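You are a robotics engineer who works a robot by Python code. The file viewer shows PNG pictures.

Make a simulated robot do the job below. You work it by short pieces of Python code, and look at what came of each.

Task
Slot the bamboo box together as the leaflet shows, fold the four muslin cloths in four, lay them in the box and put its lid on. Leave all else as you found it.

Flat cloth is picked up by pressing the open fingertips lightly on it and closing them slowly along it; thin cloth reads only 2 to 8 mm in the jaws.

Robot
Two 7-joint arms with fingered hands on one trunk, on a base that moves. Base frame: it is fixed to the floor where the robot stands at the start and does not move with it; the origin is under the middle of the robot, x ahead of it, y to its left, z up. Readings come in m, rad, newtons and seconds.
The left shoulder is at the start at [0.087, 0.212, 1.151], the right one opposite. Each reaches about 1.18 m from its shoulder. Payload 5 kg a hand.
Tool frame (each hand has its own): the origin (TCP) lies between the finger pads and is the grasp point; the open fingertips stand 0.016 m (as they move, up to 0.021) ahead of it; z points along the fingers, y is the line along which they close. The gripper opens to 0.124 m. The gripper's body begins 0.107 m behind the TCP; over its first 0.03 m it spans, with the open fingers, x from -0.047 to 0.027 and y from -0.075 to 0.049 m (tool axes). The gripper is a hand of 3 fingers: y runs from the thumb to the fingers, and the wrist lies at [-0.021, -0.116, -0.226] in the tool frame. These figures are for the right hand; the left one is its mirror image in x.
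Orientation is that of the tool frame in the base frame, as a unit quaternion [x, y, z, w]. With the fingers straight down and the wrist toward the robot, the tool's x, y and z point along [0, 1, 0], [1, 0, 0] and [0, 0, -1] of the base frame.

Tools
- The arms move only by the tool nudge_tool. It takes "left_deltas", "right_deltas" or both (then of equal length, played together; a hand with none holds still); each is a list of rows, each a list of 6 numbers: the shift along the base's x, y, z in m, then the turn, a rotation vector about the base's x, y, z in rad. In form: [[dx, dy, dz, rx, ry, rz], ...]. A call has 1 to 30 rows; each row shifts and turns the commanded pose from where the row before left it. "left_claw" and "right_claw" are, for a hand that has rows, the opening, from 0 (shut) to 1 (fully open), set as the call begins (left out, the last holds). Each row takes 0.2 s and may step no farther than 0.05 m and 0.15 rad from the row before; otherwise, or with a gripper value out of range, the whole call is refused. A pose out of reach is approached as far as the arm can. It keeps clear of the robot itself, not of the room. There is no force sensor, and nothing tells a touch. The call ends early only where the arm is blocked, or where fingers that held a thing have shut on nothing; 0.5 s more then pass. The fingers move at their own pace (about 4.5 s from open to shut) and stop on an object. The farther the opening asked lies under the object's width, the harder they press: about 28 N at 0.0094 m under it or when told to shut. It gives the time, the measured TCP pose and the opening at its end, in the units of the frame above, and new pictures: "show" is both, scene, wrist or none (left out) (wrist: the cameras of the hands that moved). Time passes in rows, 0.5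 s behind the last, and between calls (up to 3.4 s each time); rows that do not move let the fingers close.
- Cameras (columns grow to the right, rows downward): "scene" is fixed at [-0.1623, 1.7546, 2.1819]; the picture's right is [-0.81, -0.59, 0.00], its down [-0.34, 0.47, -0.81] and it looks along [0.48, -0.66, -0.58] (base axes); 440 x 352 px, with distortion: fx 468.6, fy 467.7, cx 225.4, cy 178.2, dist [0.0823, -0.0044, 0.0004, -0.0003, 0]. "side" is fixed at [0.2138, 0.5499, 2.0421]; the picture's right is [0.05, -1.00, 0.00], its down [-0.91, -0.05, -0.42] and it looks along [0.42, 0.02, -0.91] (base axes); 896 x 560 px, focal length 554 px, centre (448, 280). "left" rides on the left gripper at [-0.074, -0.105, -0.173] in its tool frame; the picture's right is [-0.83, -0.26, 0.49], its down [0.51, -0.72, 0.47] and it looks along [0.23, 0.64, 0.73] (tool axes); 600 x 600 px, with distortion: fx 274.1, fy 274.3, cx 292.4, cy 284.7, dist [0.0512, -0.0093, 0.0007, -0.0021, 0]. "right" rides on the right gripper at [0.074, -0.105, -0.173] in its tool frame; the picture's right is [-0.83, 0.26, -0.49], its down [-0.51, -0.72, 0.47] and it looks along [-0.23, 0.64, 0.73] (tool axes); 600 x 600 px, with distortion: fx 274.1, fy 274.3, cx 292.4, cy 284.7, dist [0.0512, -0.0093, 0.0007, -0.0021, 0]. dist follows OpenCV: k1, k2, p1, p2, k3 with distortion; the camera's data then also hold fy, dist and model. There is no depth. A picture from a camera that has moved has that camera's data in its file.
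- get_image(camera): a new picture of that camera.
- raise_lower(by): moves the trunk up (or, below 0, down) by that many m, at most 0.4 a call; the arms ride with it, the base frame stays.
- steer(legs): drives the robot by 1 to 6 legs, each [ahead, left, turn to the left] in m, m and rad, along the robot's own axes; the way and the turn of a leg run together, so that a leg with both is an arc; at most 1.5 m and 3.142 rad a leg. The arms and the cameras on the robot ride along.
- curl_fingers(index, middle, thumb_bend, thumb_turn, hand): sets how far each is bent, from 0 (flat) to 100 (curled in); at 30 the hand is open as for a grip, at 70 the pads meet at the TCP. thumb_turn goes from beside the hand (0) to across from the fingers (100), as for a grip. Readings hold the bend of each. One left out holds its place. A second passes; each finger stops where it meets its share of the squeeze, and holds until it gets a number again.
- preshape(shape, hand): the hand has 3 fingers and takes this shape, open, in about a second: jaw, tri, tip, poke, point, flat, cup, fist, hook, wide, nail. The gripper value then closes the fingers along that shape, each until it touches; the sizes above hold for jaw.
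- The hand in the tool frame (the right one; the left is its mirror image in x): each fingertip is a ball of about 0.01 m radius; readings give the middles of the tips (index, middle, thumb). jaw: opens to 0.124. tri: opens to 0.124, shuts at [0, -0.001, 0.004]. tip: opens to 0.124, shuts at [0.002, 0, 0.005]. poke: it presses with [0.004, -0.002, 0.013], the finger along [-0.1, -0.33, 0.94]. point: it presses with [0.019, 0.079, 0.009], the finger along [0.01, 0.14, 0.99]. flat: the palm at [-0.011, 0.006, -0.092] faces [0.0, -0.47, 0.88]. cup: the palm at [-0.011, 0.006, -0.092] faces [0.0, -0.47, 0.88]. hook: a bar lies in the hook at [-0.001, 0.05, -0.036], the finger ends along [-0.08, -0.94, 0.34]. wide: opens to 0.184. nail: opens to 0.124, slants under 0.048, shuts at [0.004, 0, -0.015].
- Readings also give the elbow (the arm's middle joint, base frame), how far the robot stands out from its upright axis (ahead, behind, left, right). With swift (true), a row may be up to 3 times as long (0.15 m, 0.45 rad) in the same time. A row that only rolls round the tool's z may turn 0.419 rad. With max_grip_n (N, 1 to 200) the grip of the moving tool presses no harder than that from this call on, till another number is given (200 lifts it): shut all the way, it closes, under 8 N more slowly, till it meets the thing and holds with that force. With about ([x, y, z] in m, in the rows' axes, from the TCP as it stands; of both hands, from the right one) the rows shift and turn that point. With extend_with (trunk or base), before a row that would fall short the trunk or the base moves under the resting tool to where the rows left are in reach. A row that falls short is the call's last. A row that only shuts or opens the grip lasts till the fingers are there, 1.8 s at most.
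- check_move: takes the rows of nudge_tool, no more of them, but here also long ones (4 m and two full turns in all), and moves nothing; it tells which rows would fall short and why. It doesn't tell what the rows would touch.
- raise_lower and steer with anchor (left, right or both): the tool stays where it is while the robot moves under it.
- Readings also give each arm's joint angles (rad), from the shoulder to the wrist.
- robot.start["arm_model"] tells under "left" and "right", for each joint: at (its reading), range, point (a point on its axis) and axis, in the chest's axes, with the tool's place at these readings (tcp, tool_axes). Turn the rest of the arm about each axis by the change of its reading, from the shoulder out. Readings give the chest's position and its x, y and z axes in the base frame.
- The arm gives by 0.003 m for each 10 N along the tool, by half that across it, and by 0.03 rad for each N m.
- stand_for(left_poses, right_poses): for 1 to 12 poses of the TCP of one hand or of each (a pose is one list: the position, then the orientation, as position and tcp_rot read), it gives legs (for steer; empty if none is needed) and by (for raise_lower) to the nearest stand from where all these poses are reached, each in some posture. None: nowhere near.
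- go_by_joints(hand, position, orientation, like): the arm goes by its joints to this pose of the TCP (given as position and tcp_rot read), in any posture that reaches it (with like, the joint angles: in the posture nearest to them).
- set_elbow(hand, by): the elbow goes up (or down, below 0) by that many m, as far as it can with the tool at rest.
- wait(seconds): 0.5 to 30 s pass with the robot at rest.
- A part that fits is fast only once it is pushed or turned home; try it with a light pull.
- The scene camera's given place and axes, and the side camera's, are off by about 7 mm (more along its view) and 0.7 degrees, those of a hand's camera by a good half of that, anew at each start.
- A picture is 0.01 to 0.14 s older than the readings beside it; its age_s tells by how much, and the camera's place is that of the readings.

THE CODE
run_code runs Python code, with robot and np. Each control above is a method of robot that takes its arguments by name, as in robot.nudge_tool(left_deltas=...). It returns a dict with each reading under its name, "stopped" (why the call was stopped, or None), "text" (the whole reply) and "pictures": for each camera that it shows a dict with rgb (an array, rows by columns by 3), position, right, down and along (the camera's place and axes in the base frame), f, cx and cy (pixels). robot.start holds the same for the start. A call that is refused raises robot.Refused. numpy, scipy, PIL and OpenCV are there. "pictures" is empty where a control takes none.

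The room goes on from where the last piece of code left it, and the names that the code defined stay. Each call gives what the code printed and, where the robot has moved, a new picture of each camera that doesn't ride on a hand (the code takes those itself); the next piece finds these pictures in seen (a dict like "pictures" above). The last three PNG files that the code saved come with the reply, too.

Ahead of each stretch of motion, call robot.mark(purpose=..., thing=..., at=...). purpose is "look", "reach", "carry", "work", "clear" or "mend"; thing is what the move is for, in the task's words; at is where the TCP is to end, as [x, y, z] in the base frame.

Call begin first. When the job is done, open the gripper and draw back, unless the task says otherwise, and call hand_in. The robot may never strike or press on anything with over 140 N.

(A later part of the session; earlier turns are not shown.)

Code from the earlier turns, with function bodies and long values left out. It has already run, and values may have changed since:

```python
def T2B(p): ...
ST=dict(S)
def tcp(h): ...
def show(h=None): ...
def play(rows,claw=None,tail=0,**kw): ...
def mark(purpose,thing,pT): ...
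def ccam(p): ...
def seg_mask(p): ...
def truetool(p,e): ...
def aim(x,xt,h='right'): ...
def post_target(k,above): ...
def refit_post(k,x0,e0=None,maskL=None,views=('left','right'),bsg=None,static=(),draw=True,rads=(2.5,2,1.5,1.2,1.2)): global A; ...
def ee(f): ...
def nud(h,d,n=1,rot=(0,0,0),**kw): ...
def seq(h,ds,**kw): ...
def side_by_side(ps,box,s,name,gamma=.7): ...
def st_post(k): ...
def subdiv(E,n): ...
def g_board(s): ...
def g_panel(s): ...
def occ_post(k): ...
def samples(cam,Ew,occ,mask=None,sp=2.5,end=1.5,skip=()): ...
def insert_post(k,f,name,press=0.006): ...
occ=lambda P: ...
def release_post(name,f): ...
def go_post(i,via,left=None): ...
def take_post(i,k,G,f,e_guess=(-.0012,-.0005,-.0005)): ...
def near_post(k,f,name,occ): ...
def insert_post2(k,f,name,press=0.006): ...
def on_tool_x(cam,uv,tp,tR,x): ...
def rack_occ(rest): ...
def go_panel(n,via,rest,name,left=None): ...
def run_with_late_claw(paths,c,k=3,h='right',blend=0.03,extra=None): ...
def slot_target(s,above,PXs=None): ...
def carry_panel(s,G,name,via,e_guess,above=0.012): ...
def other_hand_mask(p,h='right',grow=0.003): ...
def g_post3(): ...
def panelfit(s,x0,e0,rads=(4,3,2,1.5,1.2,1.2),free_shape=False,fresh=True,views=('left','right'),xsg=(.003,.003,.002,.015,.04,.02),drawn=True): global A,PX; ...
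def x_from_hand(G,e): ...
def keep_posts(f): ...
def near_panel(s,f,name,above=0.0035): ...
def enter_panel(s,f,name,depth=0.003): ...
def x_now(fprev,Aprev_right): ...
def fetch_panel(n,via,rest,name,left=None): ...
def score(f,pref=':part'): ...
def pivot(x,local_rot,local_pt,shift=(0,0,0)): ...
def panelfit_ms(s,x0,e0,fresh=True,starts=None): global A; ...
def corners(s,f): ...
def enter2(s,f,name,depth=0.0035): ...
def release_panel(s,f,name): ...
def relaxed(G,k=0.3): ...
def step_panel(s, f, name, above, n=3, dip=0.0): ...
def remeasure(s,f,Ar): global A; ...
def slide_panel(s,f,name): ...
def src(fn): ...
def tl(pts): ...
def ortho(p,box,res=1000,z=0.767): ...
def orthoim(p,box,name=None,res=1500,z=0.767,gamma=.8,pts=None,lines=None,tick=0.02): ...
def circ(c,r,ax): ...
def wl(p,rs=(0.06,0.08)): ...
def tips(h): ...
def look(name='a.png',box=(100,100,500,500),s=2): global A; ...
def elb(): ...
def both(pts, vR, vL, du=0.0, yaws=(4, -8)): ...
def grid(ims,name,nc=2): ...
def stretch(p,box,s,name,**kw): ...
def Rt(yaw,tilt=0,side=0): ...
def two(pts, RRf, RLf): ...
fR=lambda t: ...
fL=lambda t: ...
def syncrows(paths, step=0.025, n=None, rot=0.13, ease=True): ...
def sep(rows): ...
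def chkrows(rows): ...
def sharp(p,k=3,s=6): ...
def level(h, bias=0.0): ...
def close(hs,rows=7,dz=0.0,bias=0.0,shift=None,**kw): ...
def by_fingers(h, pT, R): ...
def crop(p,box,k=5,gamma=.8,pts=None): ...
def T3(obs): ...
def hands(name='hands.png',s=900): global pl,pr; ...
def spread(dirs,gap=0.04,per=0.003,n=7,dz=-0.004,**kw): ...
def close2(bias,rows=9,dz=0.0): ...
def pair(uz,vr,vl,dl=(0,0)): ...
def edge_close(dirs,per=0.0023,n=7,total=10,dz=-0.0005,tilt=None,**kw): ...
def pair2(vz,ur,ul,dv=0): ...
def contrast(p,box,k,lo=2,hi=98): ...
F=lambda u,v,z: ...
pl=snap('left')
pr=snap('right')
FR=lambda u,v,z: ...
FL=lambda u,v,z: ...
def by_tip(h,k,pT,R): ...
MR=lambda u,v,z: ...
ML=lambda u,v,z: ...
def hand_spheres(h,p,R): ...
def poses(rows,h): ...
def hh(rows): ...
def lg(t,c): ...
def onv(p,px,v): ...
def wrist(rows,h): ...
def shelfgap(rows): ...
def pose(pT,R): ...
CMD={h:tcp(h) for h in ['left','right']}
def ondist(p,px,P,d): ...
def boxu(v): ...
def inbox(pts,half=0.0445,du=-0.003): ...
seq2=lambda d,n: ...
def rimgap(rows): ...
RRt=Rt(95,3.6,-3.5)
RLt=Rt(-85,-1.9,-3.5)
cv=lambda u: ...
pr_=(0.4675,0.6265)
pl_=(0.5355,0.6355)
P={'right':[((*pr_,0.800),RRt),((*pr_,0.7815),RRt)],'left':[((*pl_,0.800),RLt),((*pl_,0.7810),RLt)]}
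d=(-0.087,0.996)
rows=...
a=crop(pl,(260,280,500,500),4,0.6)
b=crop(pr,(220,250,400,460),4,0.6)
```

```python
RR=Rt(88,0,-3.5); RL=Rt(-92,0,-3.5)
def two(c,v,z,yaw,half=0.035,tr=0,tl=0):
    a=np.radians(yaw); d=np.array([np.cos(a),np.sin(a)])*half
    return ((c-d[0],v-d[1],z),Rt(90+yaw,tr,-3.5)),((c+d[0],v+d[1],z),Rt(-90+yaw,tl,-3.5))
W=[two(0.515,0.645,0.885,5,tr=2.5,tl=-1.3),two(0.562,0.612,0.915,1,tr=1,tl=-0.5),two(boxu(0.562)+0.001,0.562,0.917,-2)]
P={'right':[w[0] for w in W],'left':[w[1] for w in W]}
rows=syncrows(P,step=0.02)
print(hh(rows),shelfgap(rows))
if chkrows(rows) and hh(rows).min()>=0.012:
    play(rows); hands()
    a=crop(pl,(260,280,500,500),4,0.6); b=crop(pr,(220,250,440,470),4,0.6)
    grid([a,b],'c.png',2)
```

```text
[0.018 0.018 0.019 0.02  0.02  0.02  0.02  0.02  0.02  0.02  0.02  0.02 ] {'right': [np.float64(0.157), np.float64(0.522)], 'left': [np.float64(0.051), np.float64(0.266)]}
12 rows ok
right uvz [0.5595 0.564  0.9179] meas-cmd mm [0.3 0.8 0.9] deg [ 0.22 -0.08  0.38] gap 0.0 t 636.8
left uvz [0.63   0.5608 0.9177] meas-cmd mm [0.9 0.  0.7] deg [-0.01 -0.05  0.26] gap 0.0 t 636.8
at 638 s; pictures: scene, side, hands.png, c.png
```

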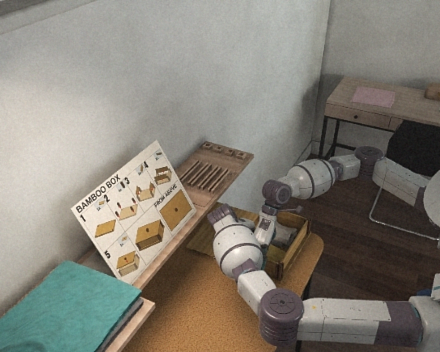

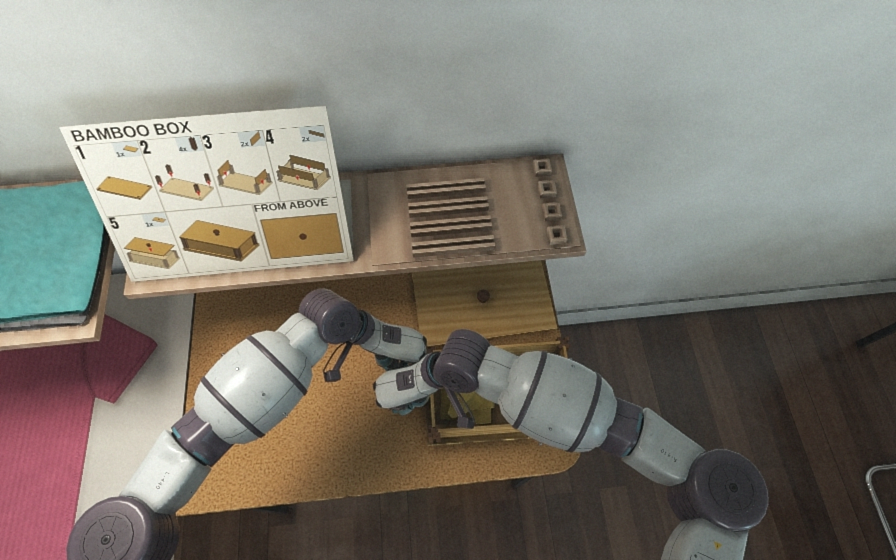

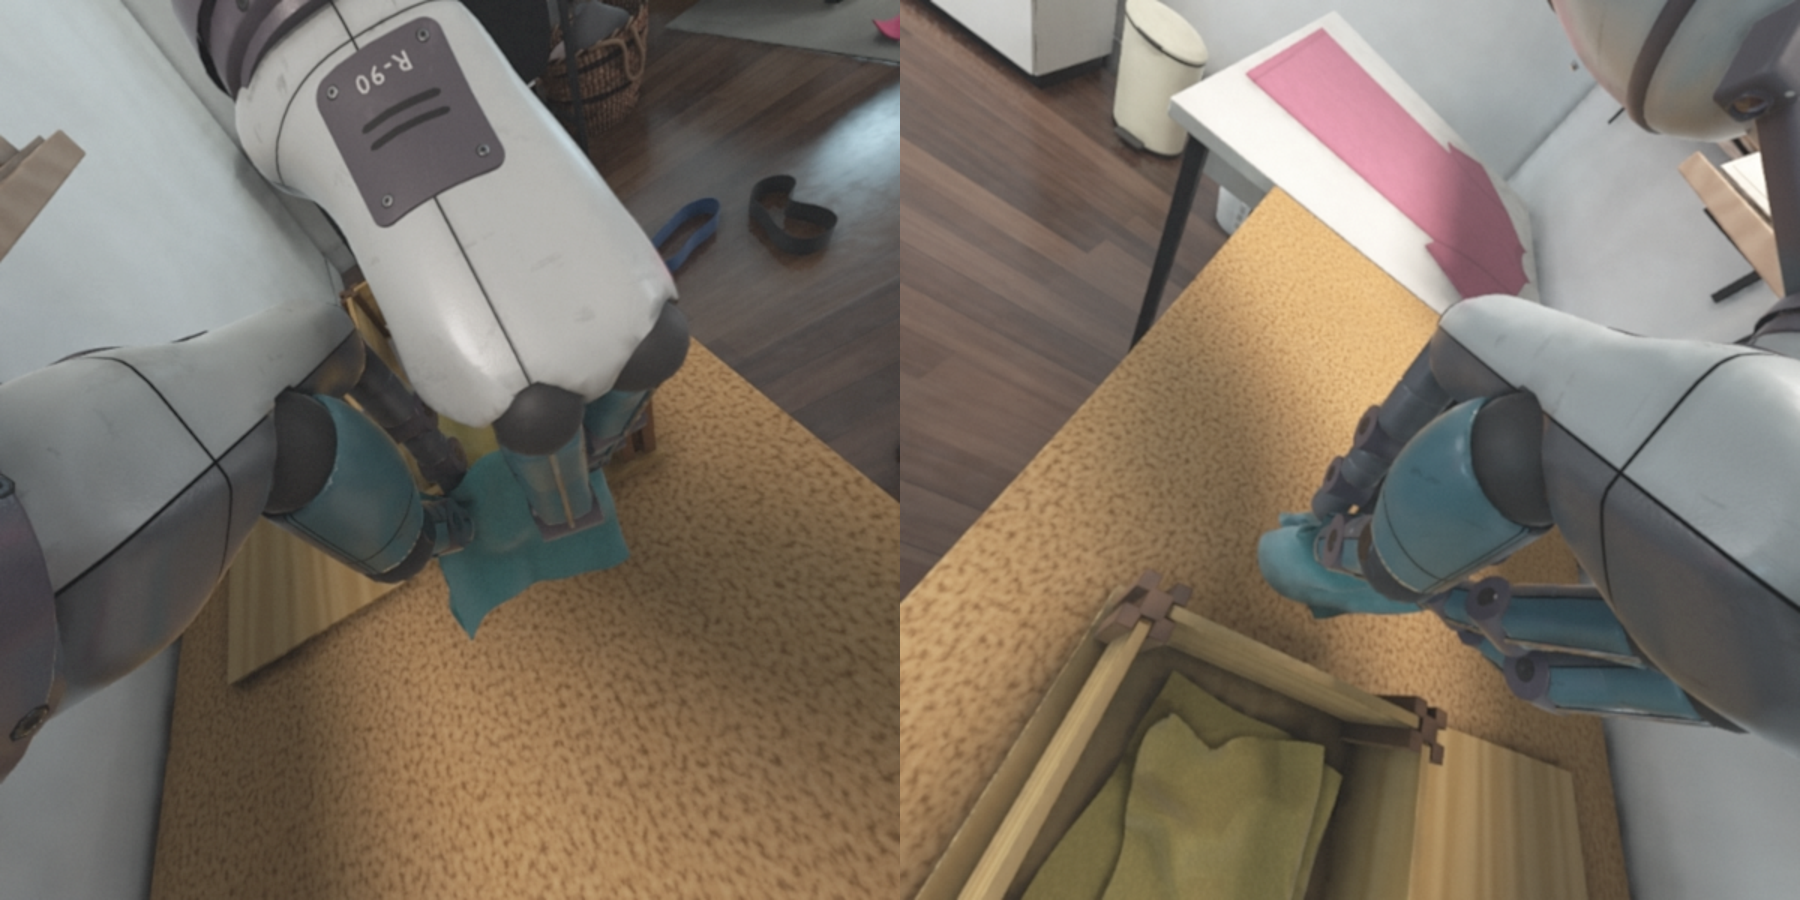

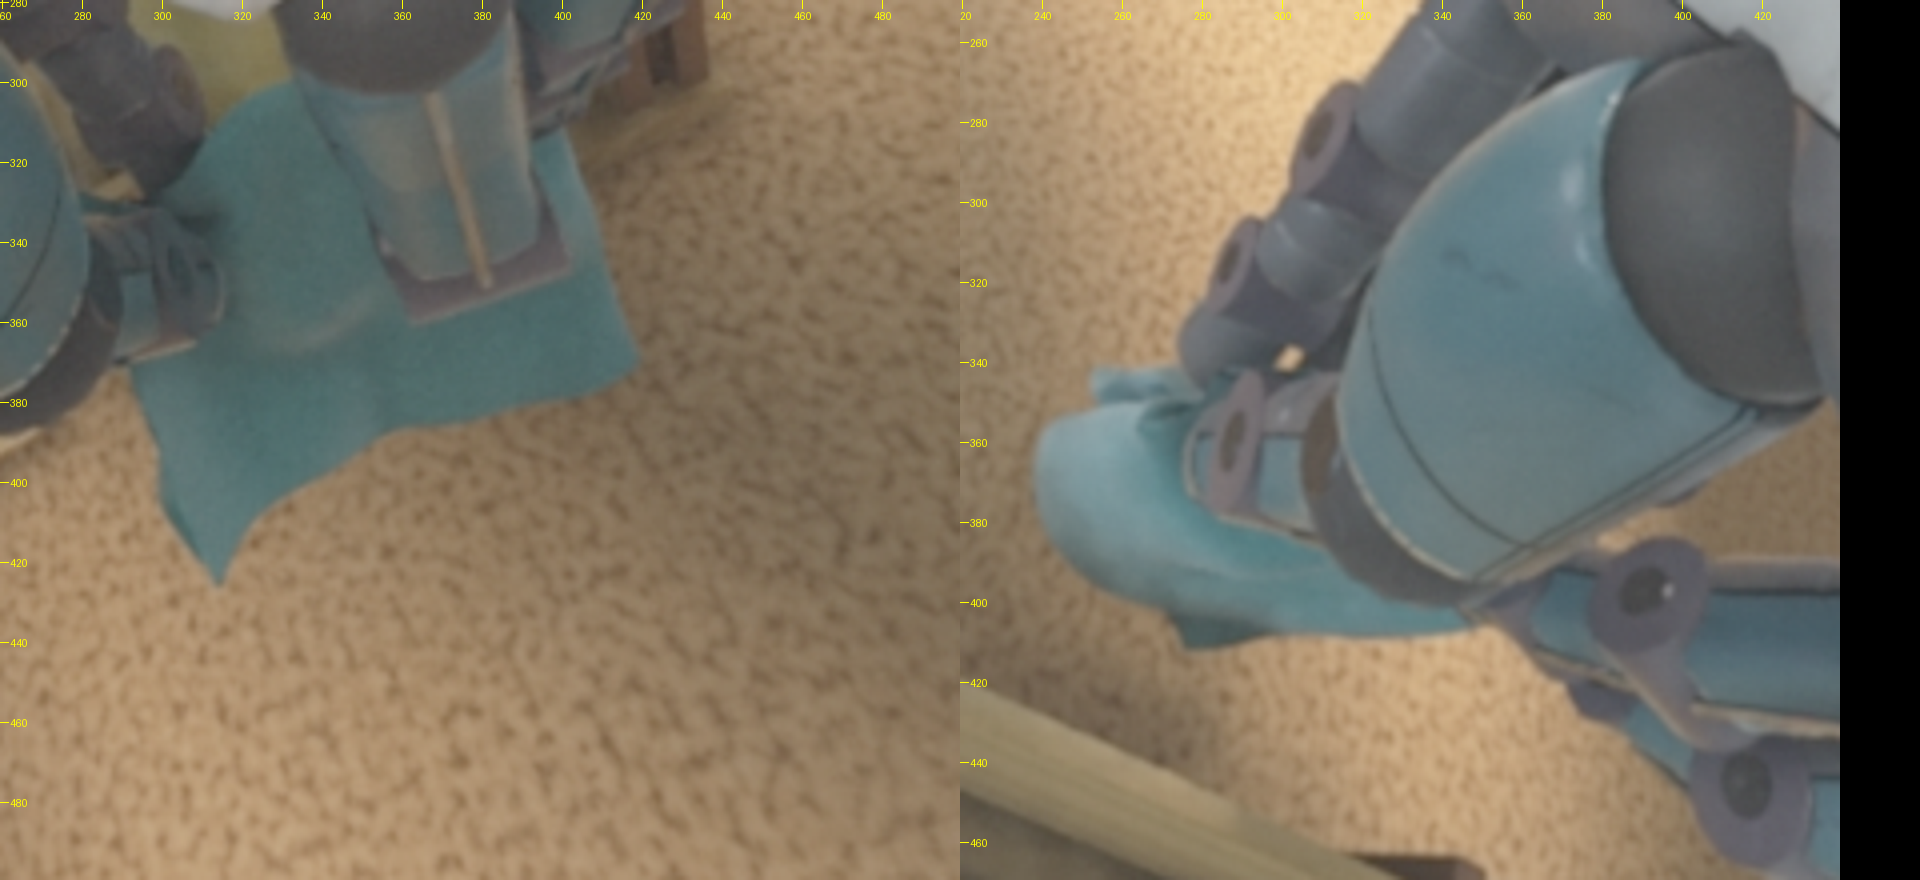

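```python
pts=[(0.512,0.893),(0.471,0.879),(0.438,0.857),(0.414,0.831),(0.402,0.812)]
W=[two(boxu(v)+0.001,v,z,-2) for v,z in pts]
P={'right':[w[0] for w in W],'left':[w[1] for w in W]}
rows=syncrows(P,step=0.018)
print(hh(rows),shelfgap(rows))
if chkrows(rows) and hh(rows).min()>=0.012:
    play(rows); hands()
    for h in CMD: print(h,tips(h).round(4).tolist(),ST[h+'_bend'])
    a=orthoim(pl,(0.48,0.70,0.31,0.53),None,res=3800,z=0.792,gamma=0.55)
    b=orthoim(pr,(0.48,0.70,0.31,0.53),None,res=3800,z=0.795,gamma=0.55)
    grid([a,b],'c.png',2)
```

```text
[0.02 0.02 0.02 0.02 0.02 0.02 0.02 0.02 0.02 0.02 0.02 0.02] {'right': [np.float64(0.157), np.float64(0.58)], 'left': [np.float64(0.051), np.float64(0.341)]}
12 rows ok
right uvz [0.5533 0.4035 0.813 ] meas-cmd mm [-0.4  0.3  1. ] deg [ 0.12 -0.07 -0.09] gap 0.0 t 640.7
left uvz [0.6239 0.4006 0.8129] meas-cmd mm [ 0.2 -0.2  0.9] deg [-0.12 -0.04  0.26] gap 0.0 t 640.7
left [[0.6103, 0.3935, 0.8079], [0.6387, 0.3995, 0.807], [0.6205, 0.4127, 0.8098]] [69.0, 72.0, 68.0, 100.0]
right [[0.5447, 0.4056, 0.8079], [0.5703, 0.4059, 0.8073], [0.5539, 0.3876, 0.8092]] [70.0, 71.0, 67.0, 100.0]
at 641 s; pictures: scene, side, hands.png, c.png
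```

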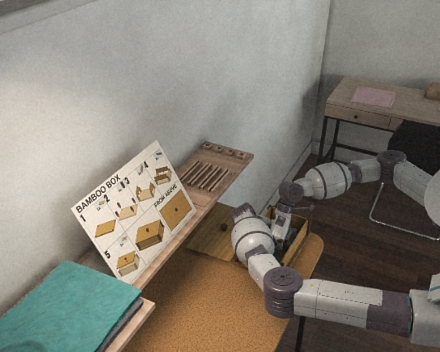

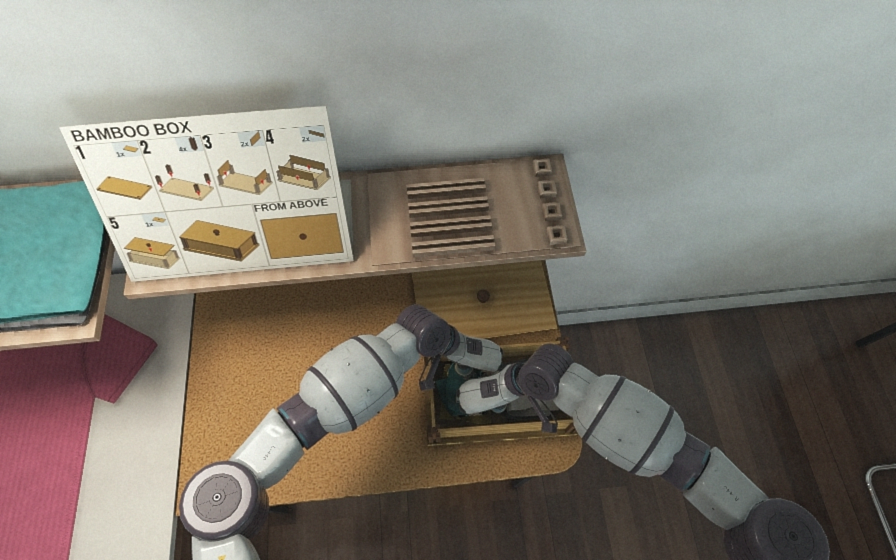

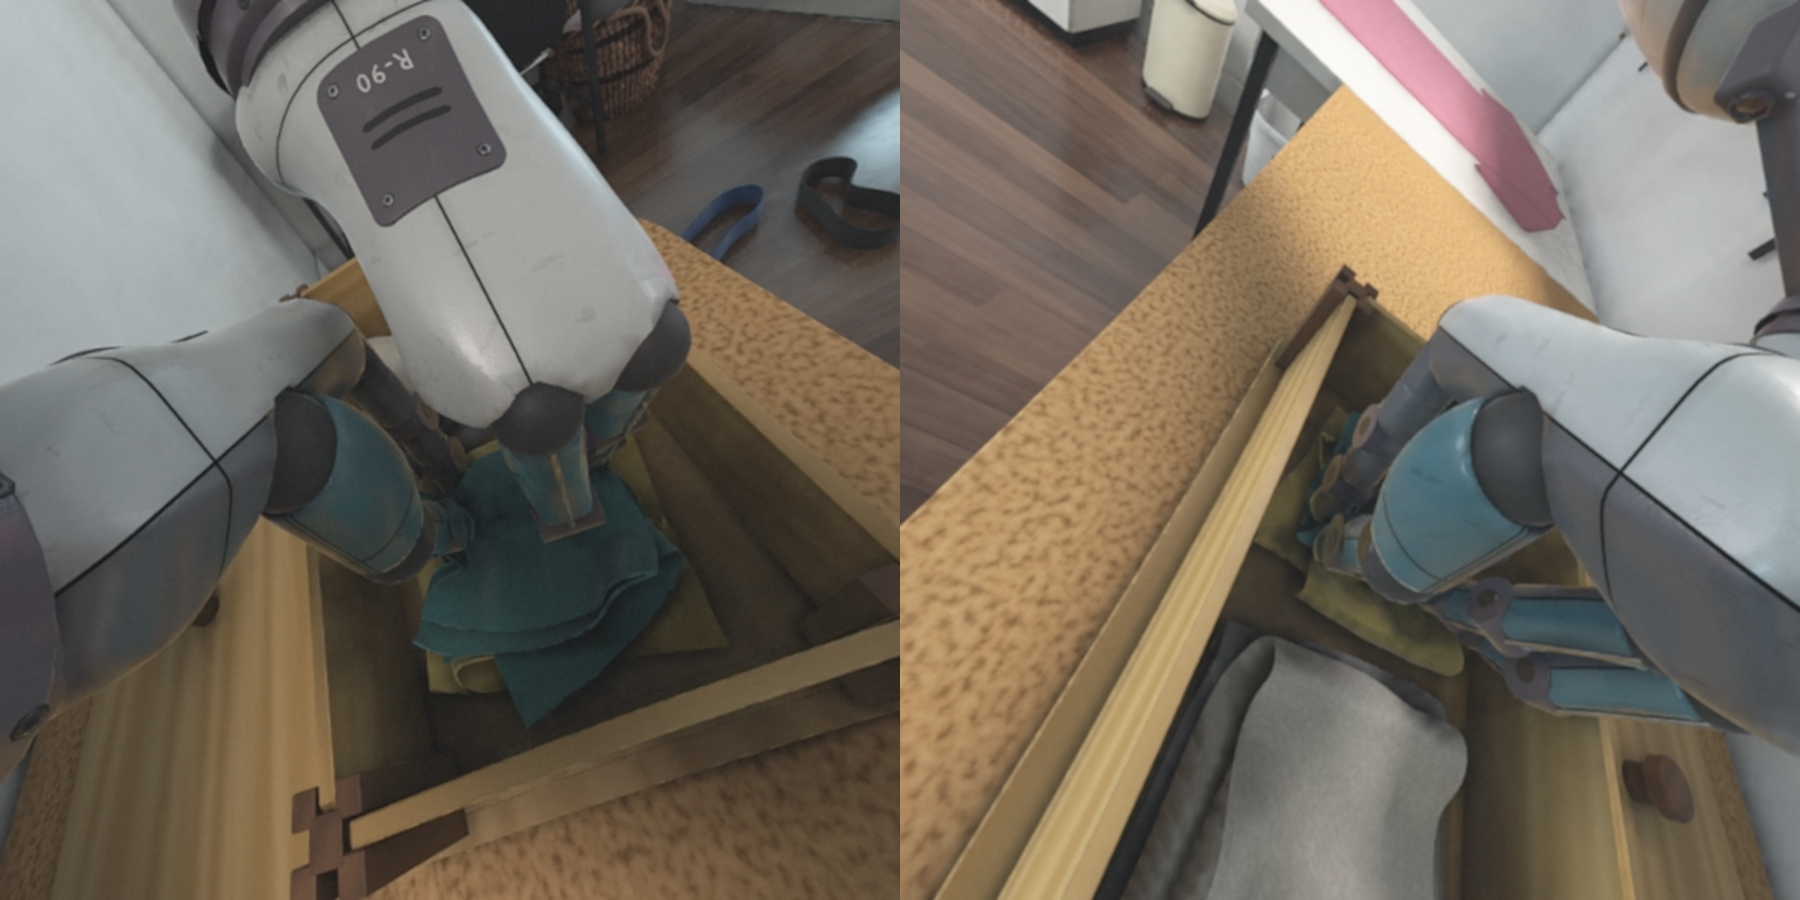

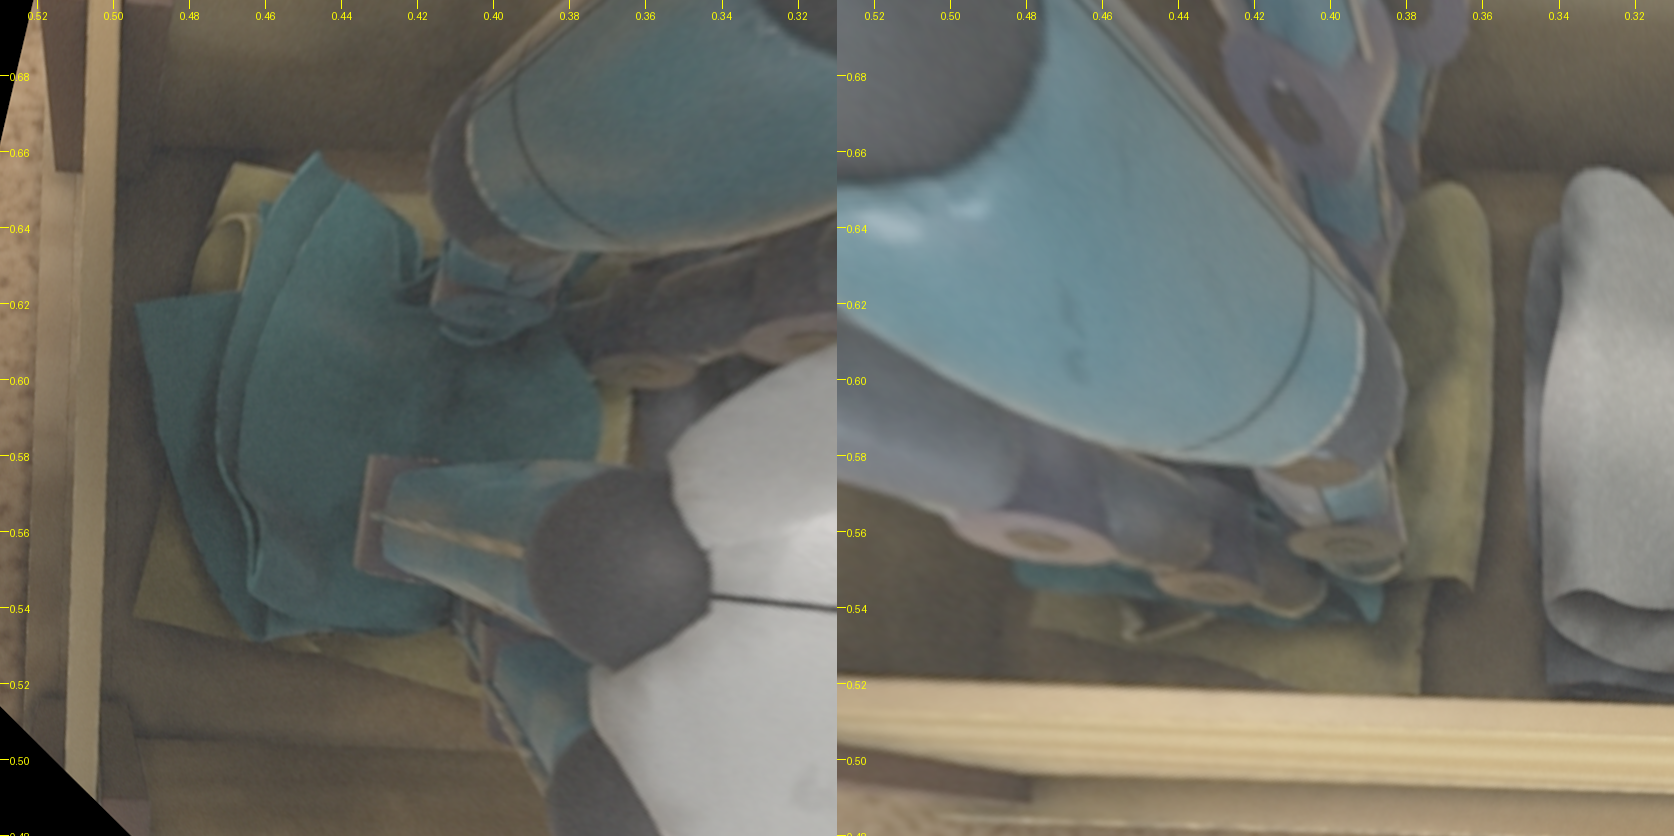

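```python
show()
hands()
a=crop(pl,(260,330,420,500),6,0.5); b=crop(pr,(230,260,390,430),6,0.5)
grid([a,b],'c.png',2)
```

```text
left uvz [0.6239 0.4006 0.8129] gap 0.0 q [ 2.04  0.26 -1.66  1.2   2.03 -0.98 -0.83] bend [69.0, 72.0, 68.0, 100.0]
right uvz [0.5533 0.4035 0.813 ] gap 0.0 q [ 1.91  0.89 -1.49  1.71  1.85 -0.99 -0.88] bend [70.0, 71.0, 67.0, 100.0]
t 640.7 stopped None base [-0.2622, 0.5153, 0.158] chest [-0.1937, 0.5255, 1.1648]
at 641 s; pictures: hands.png, c.png
```

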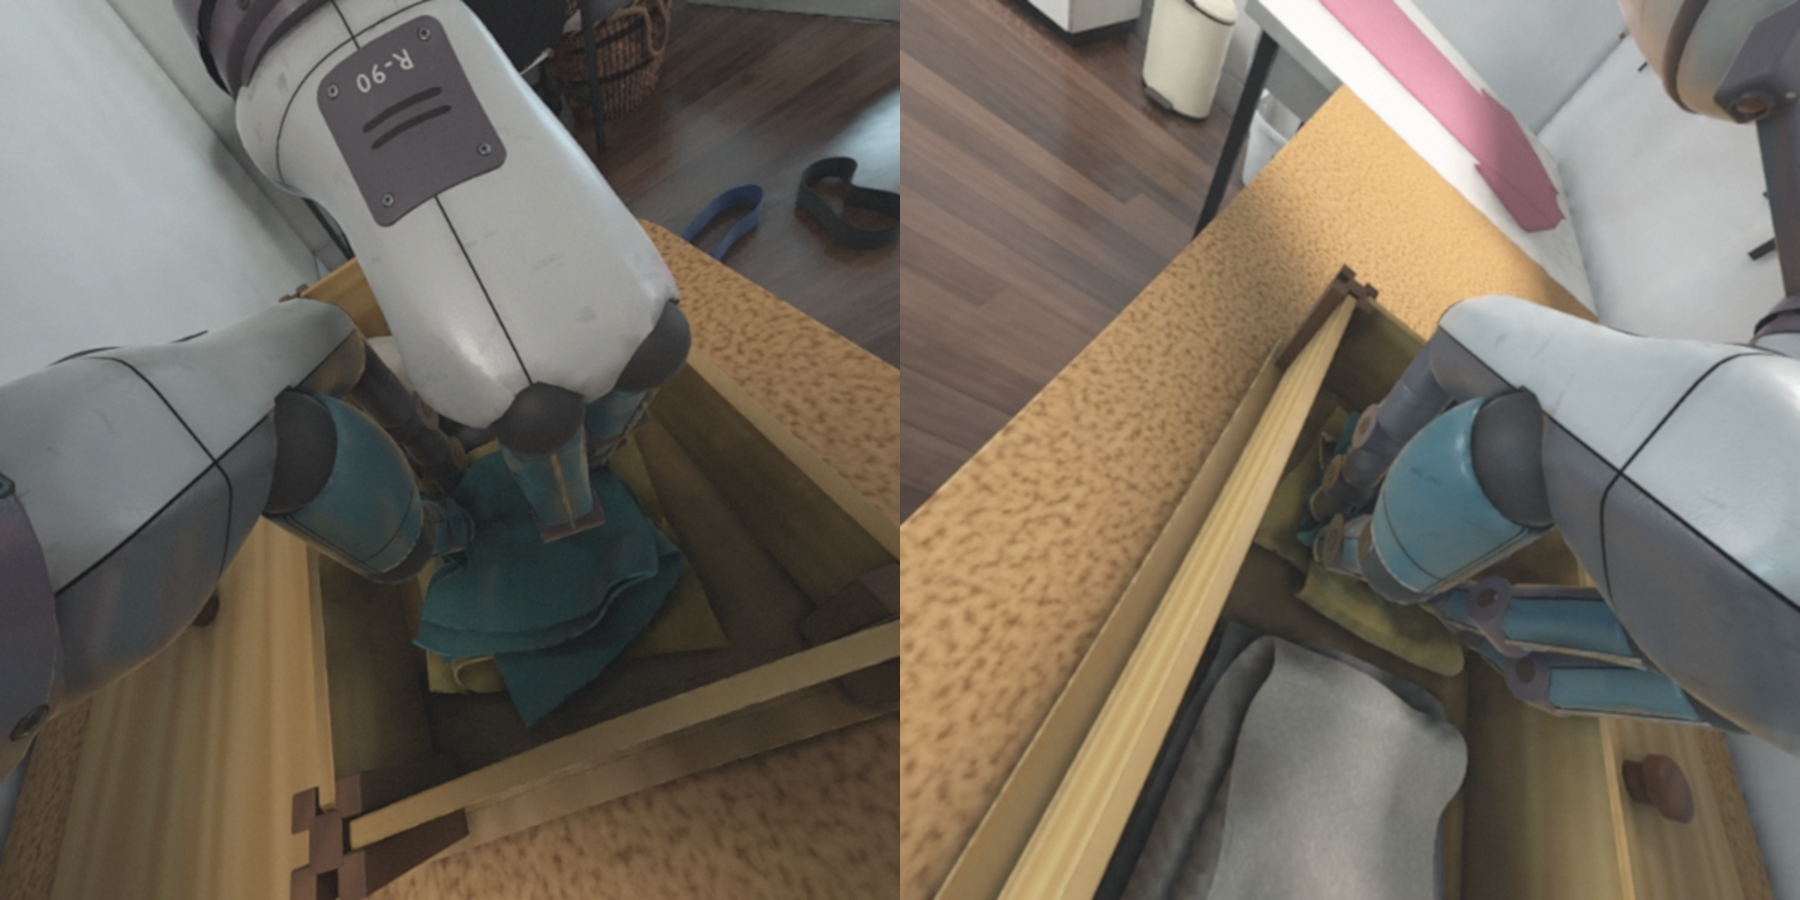

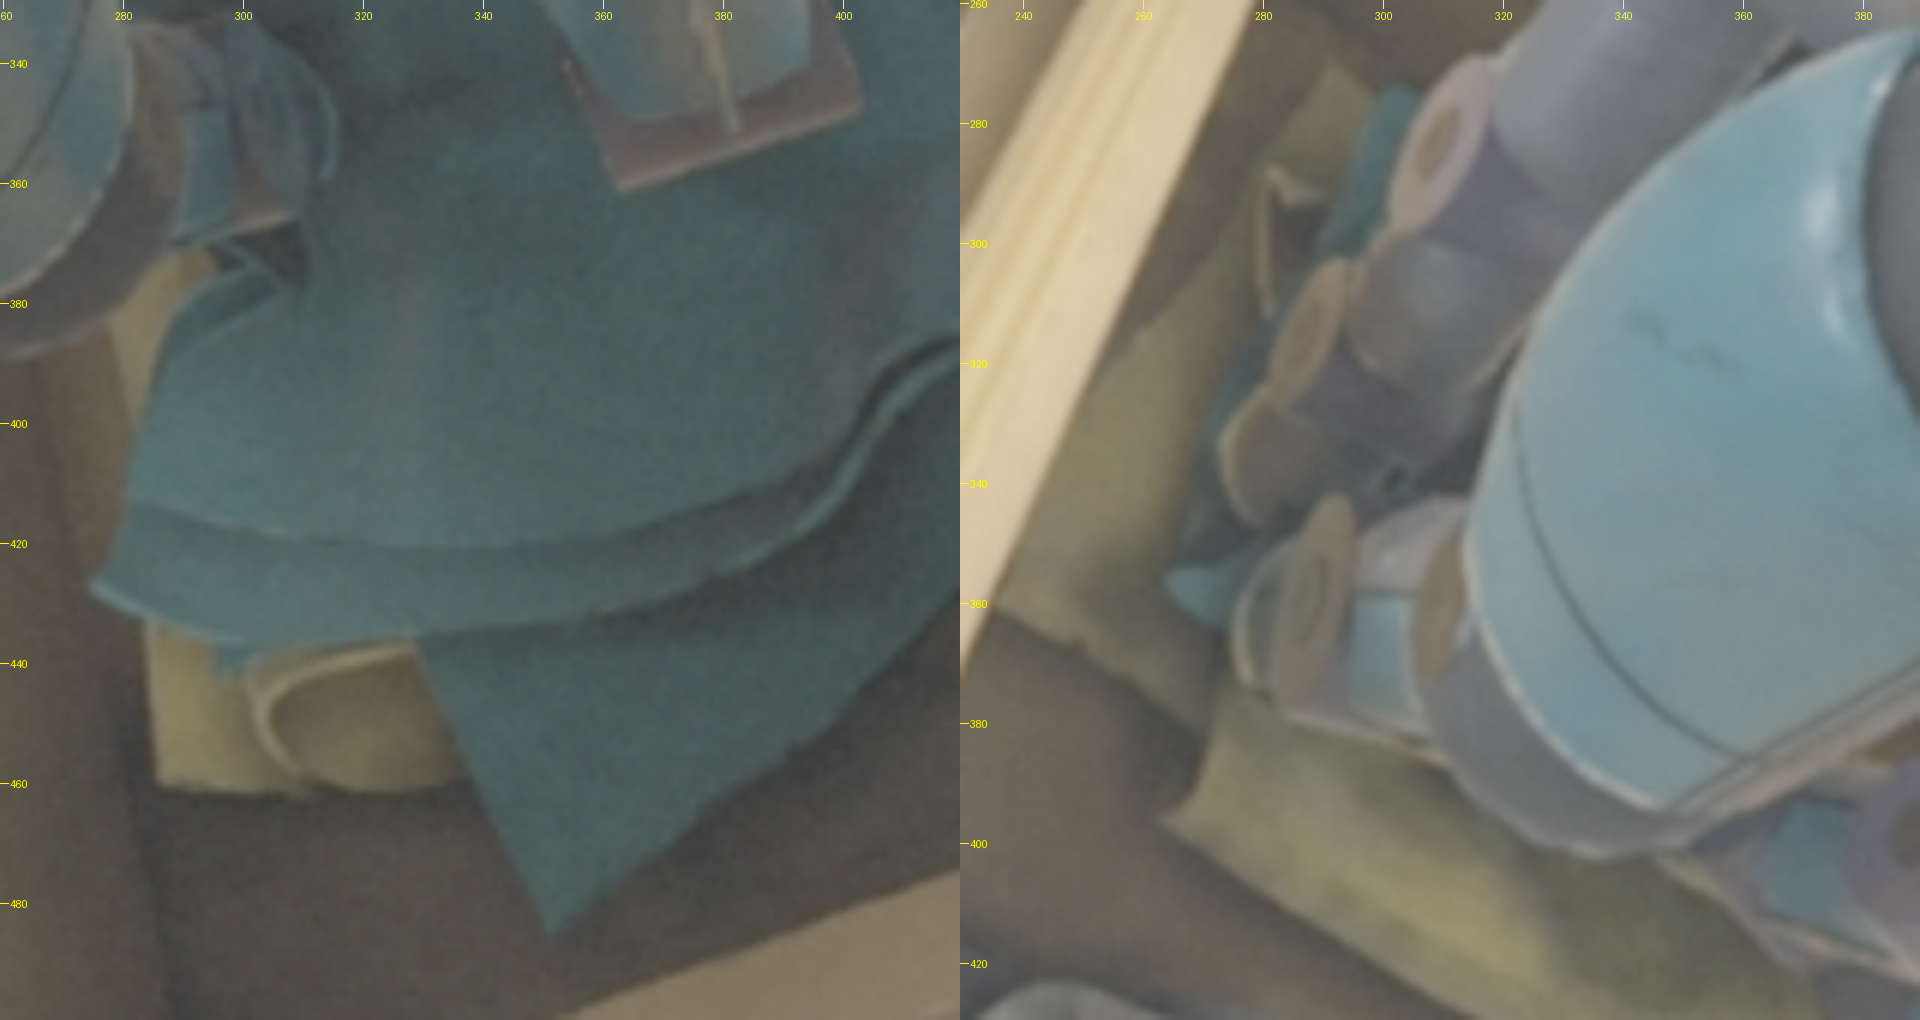

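```python
mark('clear','teal muslin cloth',(0.553,0.38,0.885))
play(seq2((0,-0.001,-0.006),2))
spread({'right':(-0.034,-1),'left':(-0.034,-1)},gap=0.038,per=0.0027,n=7,dz=-0.0015)
hands()
a=orthoim(pl,(0.48,0.70,0.31,0.53),None,res=3800,z=0.792,gamma=0.55)
b=orthoim(pr,(0.48,0.70,0.31,0.53),None,res=3800,z=0.795,gamma=0.55)
grid([a,b],'c.png',2)
```

```text
left uvz [0.6238 0.3992 0.8092] meas-cmd mm [ 0.2 -0.6  3.2] deg [-0.12 -0.04  0.26] gap 0.0 t 641.5
right uvz [0.5534 0.4025 0.8077] meas-cmd mm [-0.3  0.3  1.7] deg [ 0.12 -0.07 -0.09] gap 0.0 t 641.5
right uvz [0.5523 0.3833 0.8052] meas-cmd mm [-0.8 -0.   0.7] deg [ 0.12 -0.07 -0.09] gap 0.0407 t 643.4
left uvz [0.6233 0.38   0.8049] meas-cmd mm [ 0.3 -0.9  0.4] deg [-0.01 -0.05  0.26] gap 0.0394 t 643.4
right [[0.5453, 0.4123, 0.8009], [0.5694, 0.4111, 0.8008], [0.5511, 0.3533, 0.8016]]
left [[0.6143, 0.3528, 0.8006], [0.6373, 0.3506, 0.8001], [0.6232, 0.41, 0.8006]]
at 643 s; pictures: scene, side, hands.png, c.png
```

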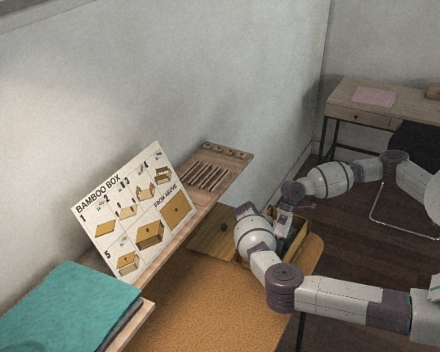

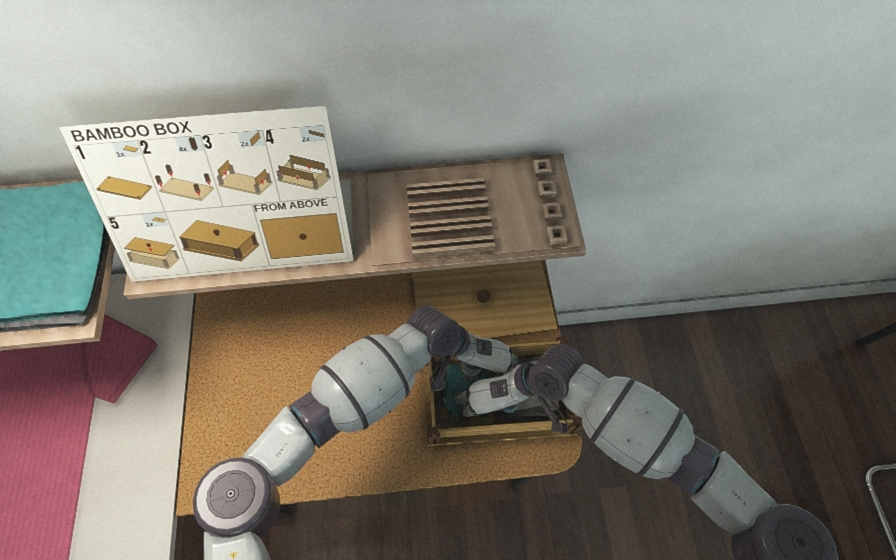

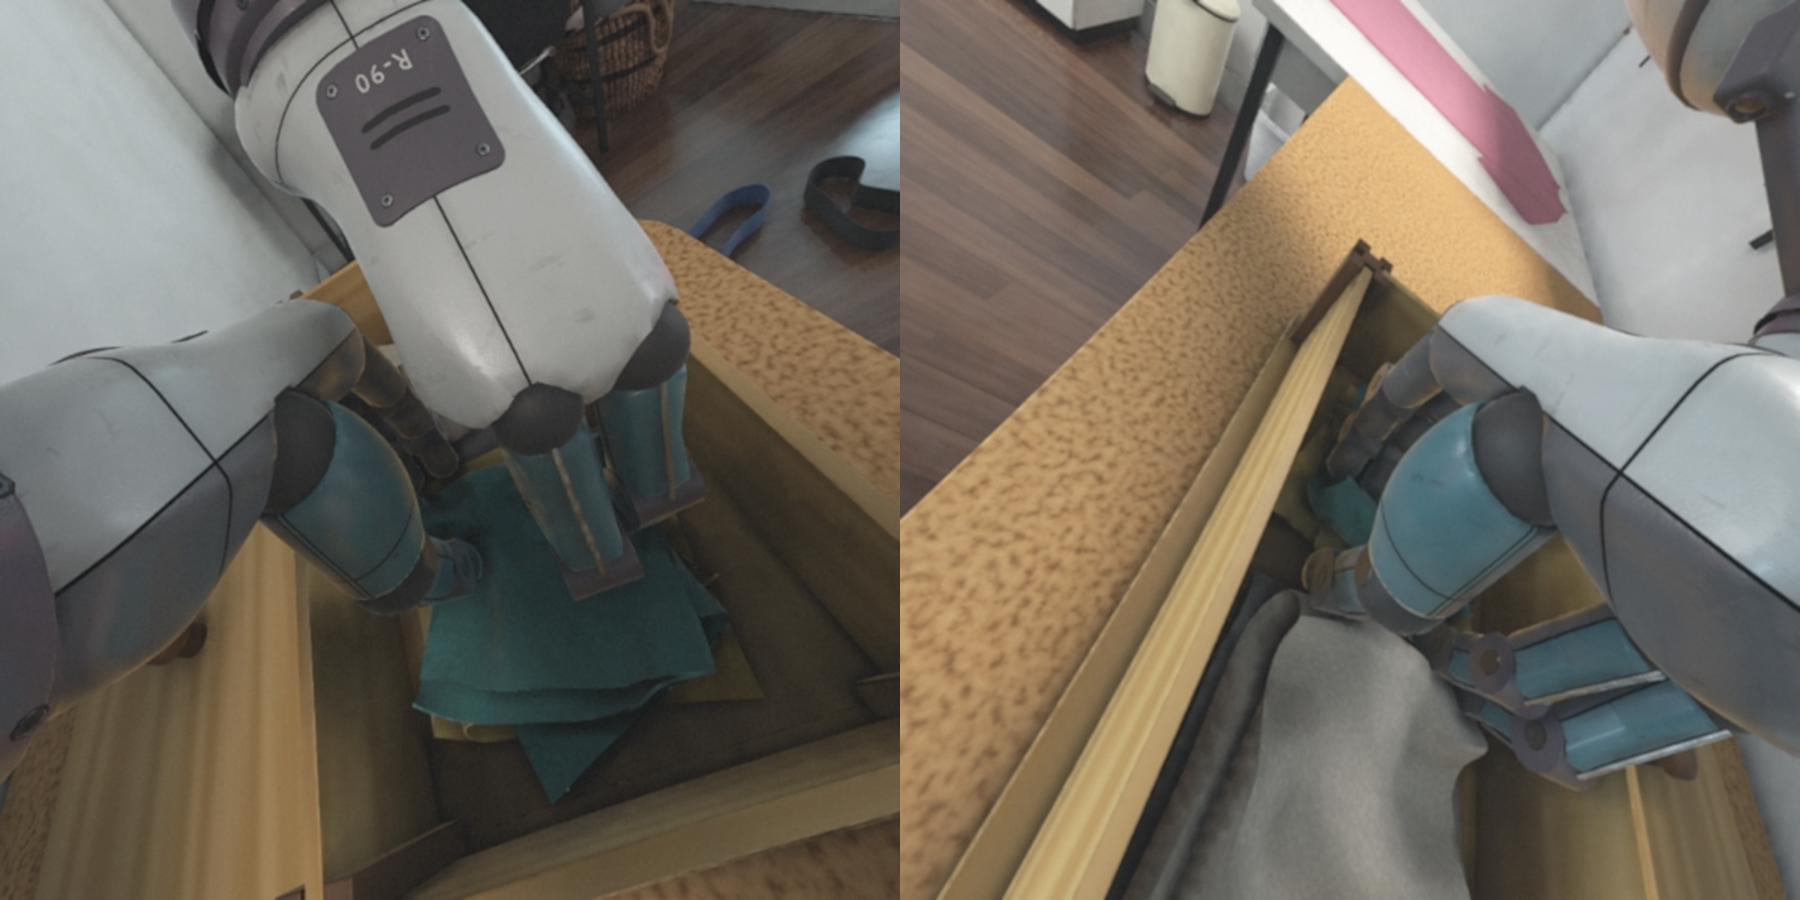

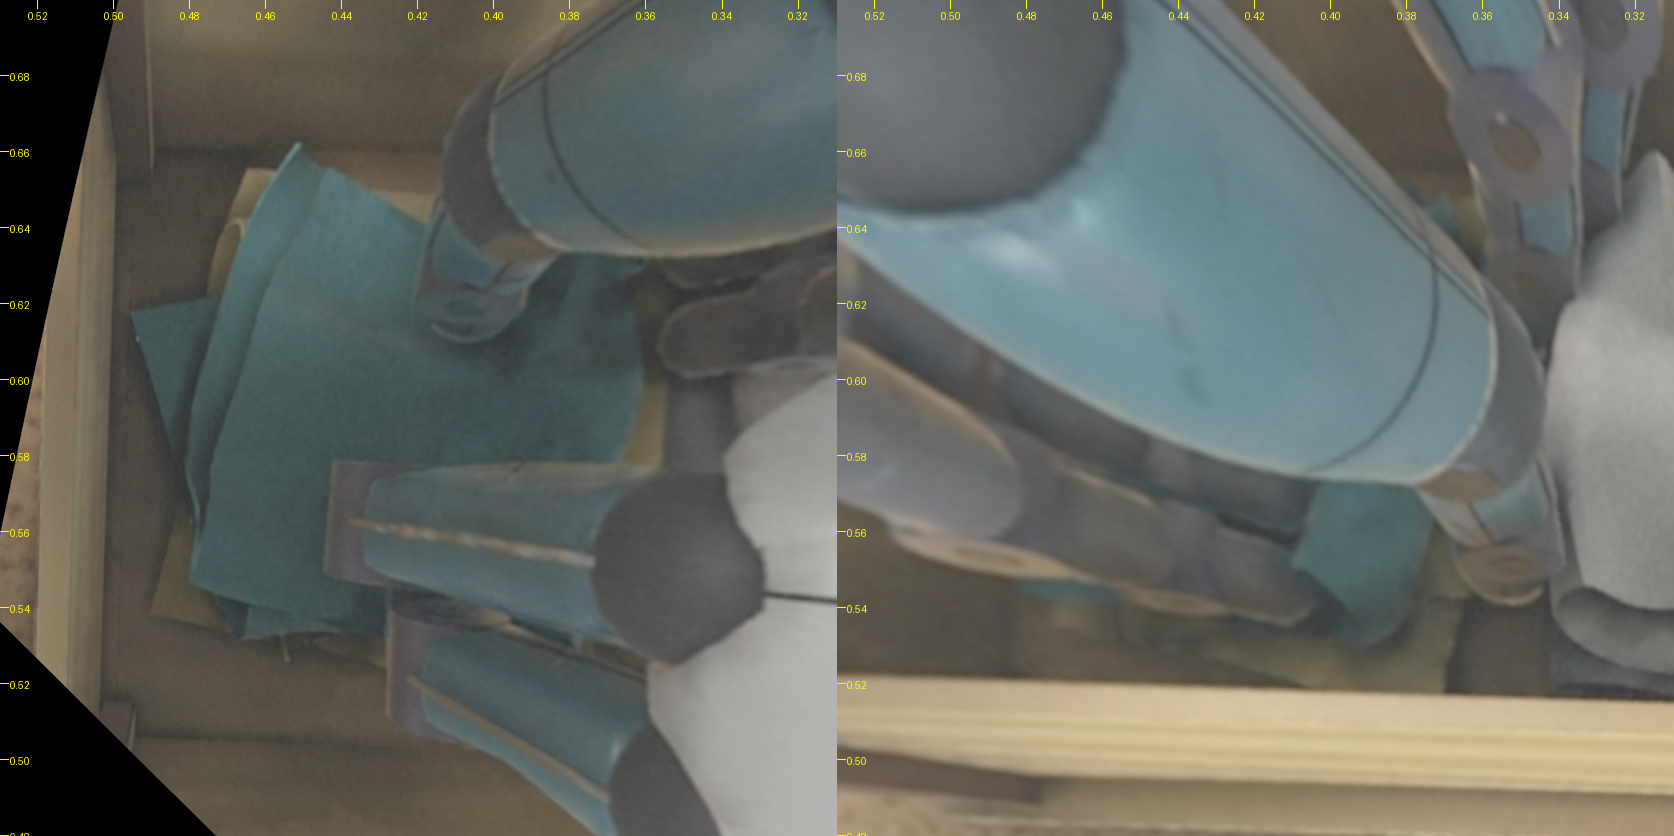

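```python
ds=[(0,0.002,0.004),(0,0.003,0.011),(0,0.001,0.018),(0,0,0.022),(0,0,0.022),(0,0,0.014)]
rows={h:np.array([np.r_[T2B(np.array(d)),0,0,0] for d in ds]) for h in CMD}
print(hh(rows),shelfgap(rows))
play(rows)
hands()
a=orthoim(pl,(0.48,0.70,0.19,0.52),None,res=2800,z=0.795,gamma=0.55)
b=orthoim(pr,(0.48,0.70,0.19,0.52),None,res=2800,z=0.797,gamma=0.55)
c=crop(pl,(270,310,530,560),3,0.5); d=crop(pr,(150,260,410,600),3,0.5)
grid([a,b],'c.png',2); grid([c,d],'d.png',2)
```

```text
[0.02 0.02 0.02 0.02 0.02 0.02] {'left': [np.float64(0.057), np.float64(0.509)], 'right': [np.float64(0.163), np.float64(0.746)]}
left uvz [0.6231 0.3872 0.8965] meas-cmd mm [0.1 0.3 1. ] deg [-0.12 -0.04  0.26] gap 0.0392 t 645.5
right uvz [0.5527 0.3892 0.8953] meas-cmd mm [-0.3 -0.1 -0.2] deg [ 0.12 -0.07 -0.09] gap 0.0407 t 645.5
at 646 s; pictures: scene, side, hands.png, c.png, d.png
```

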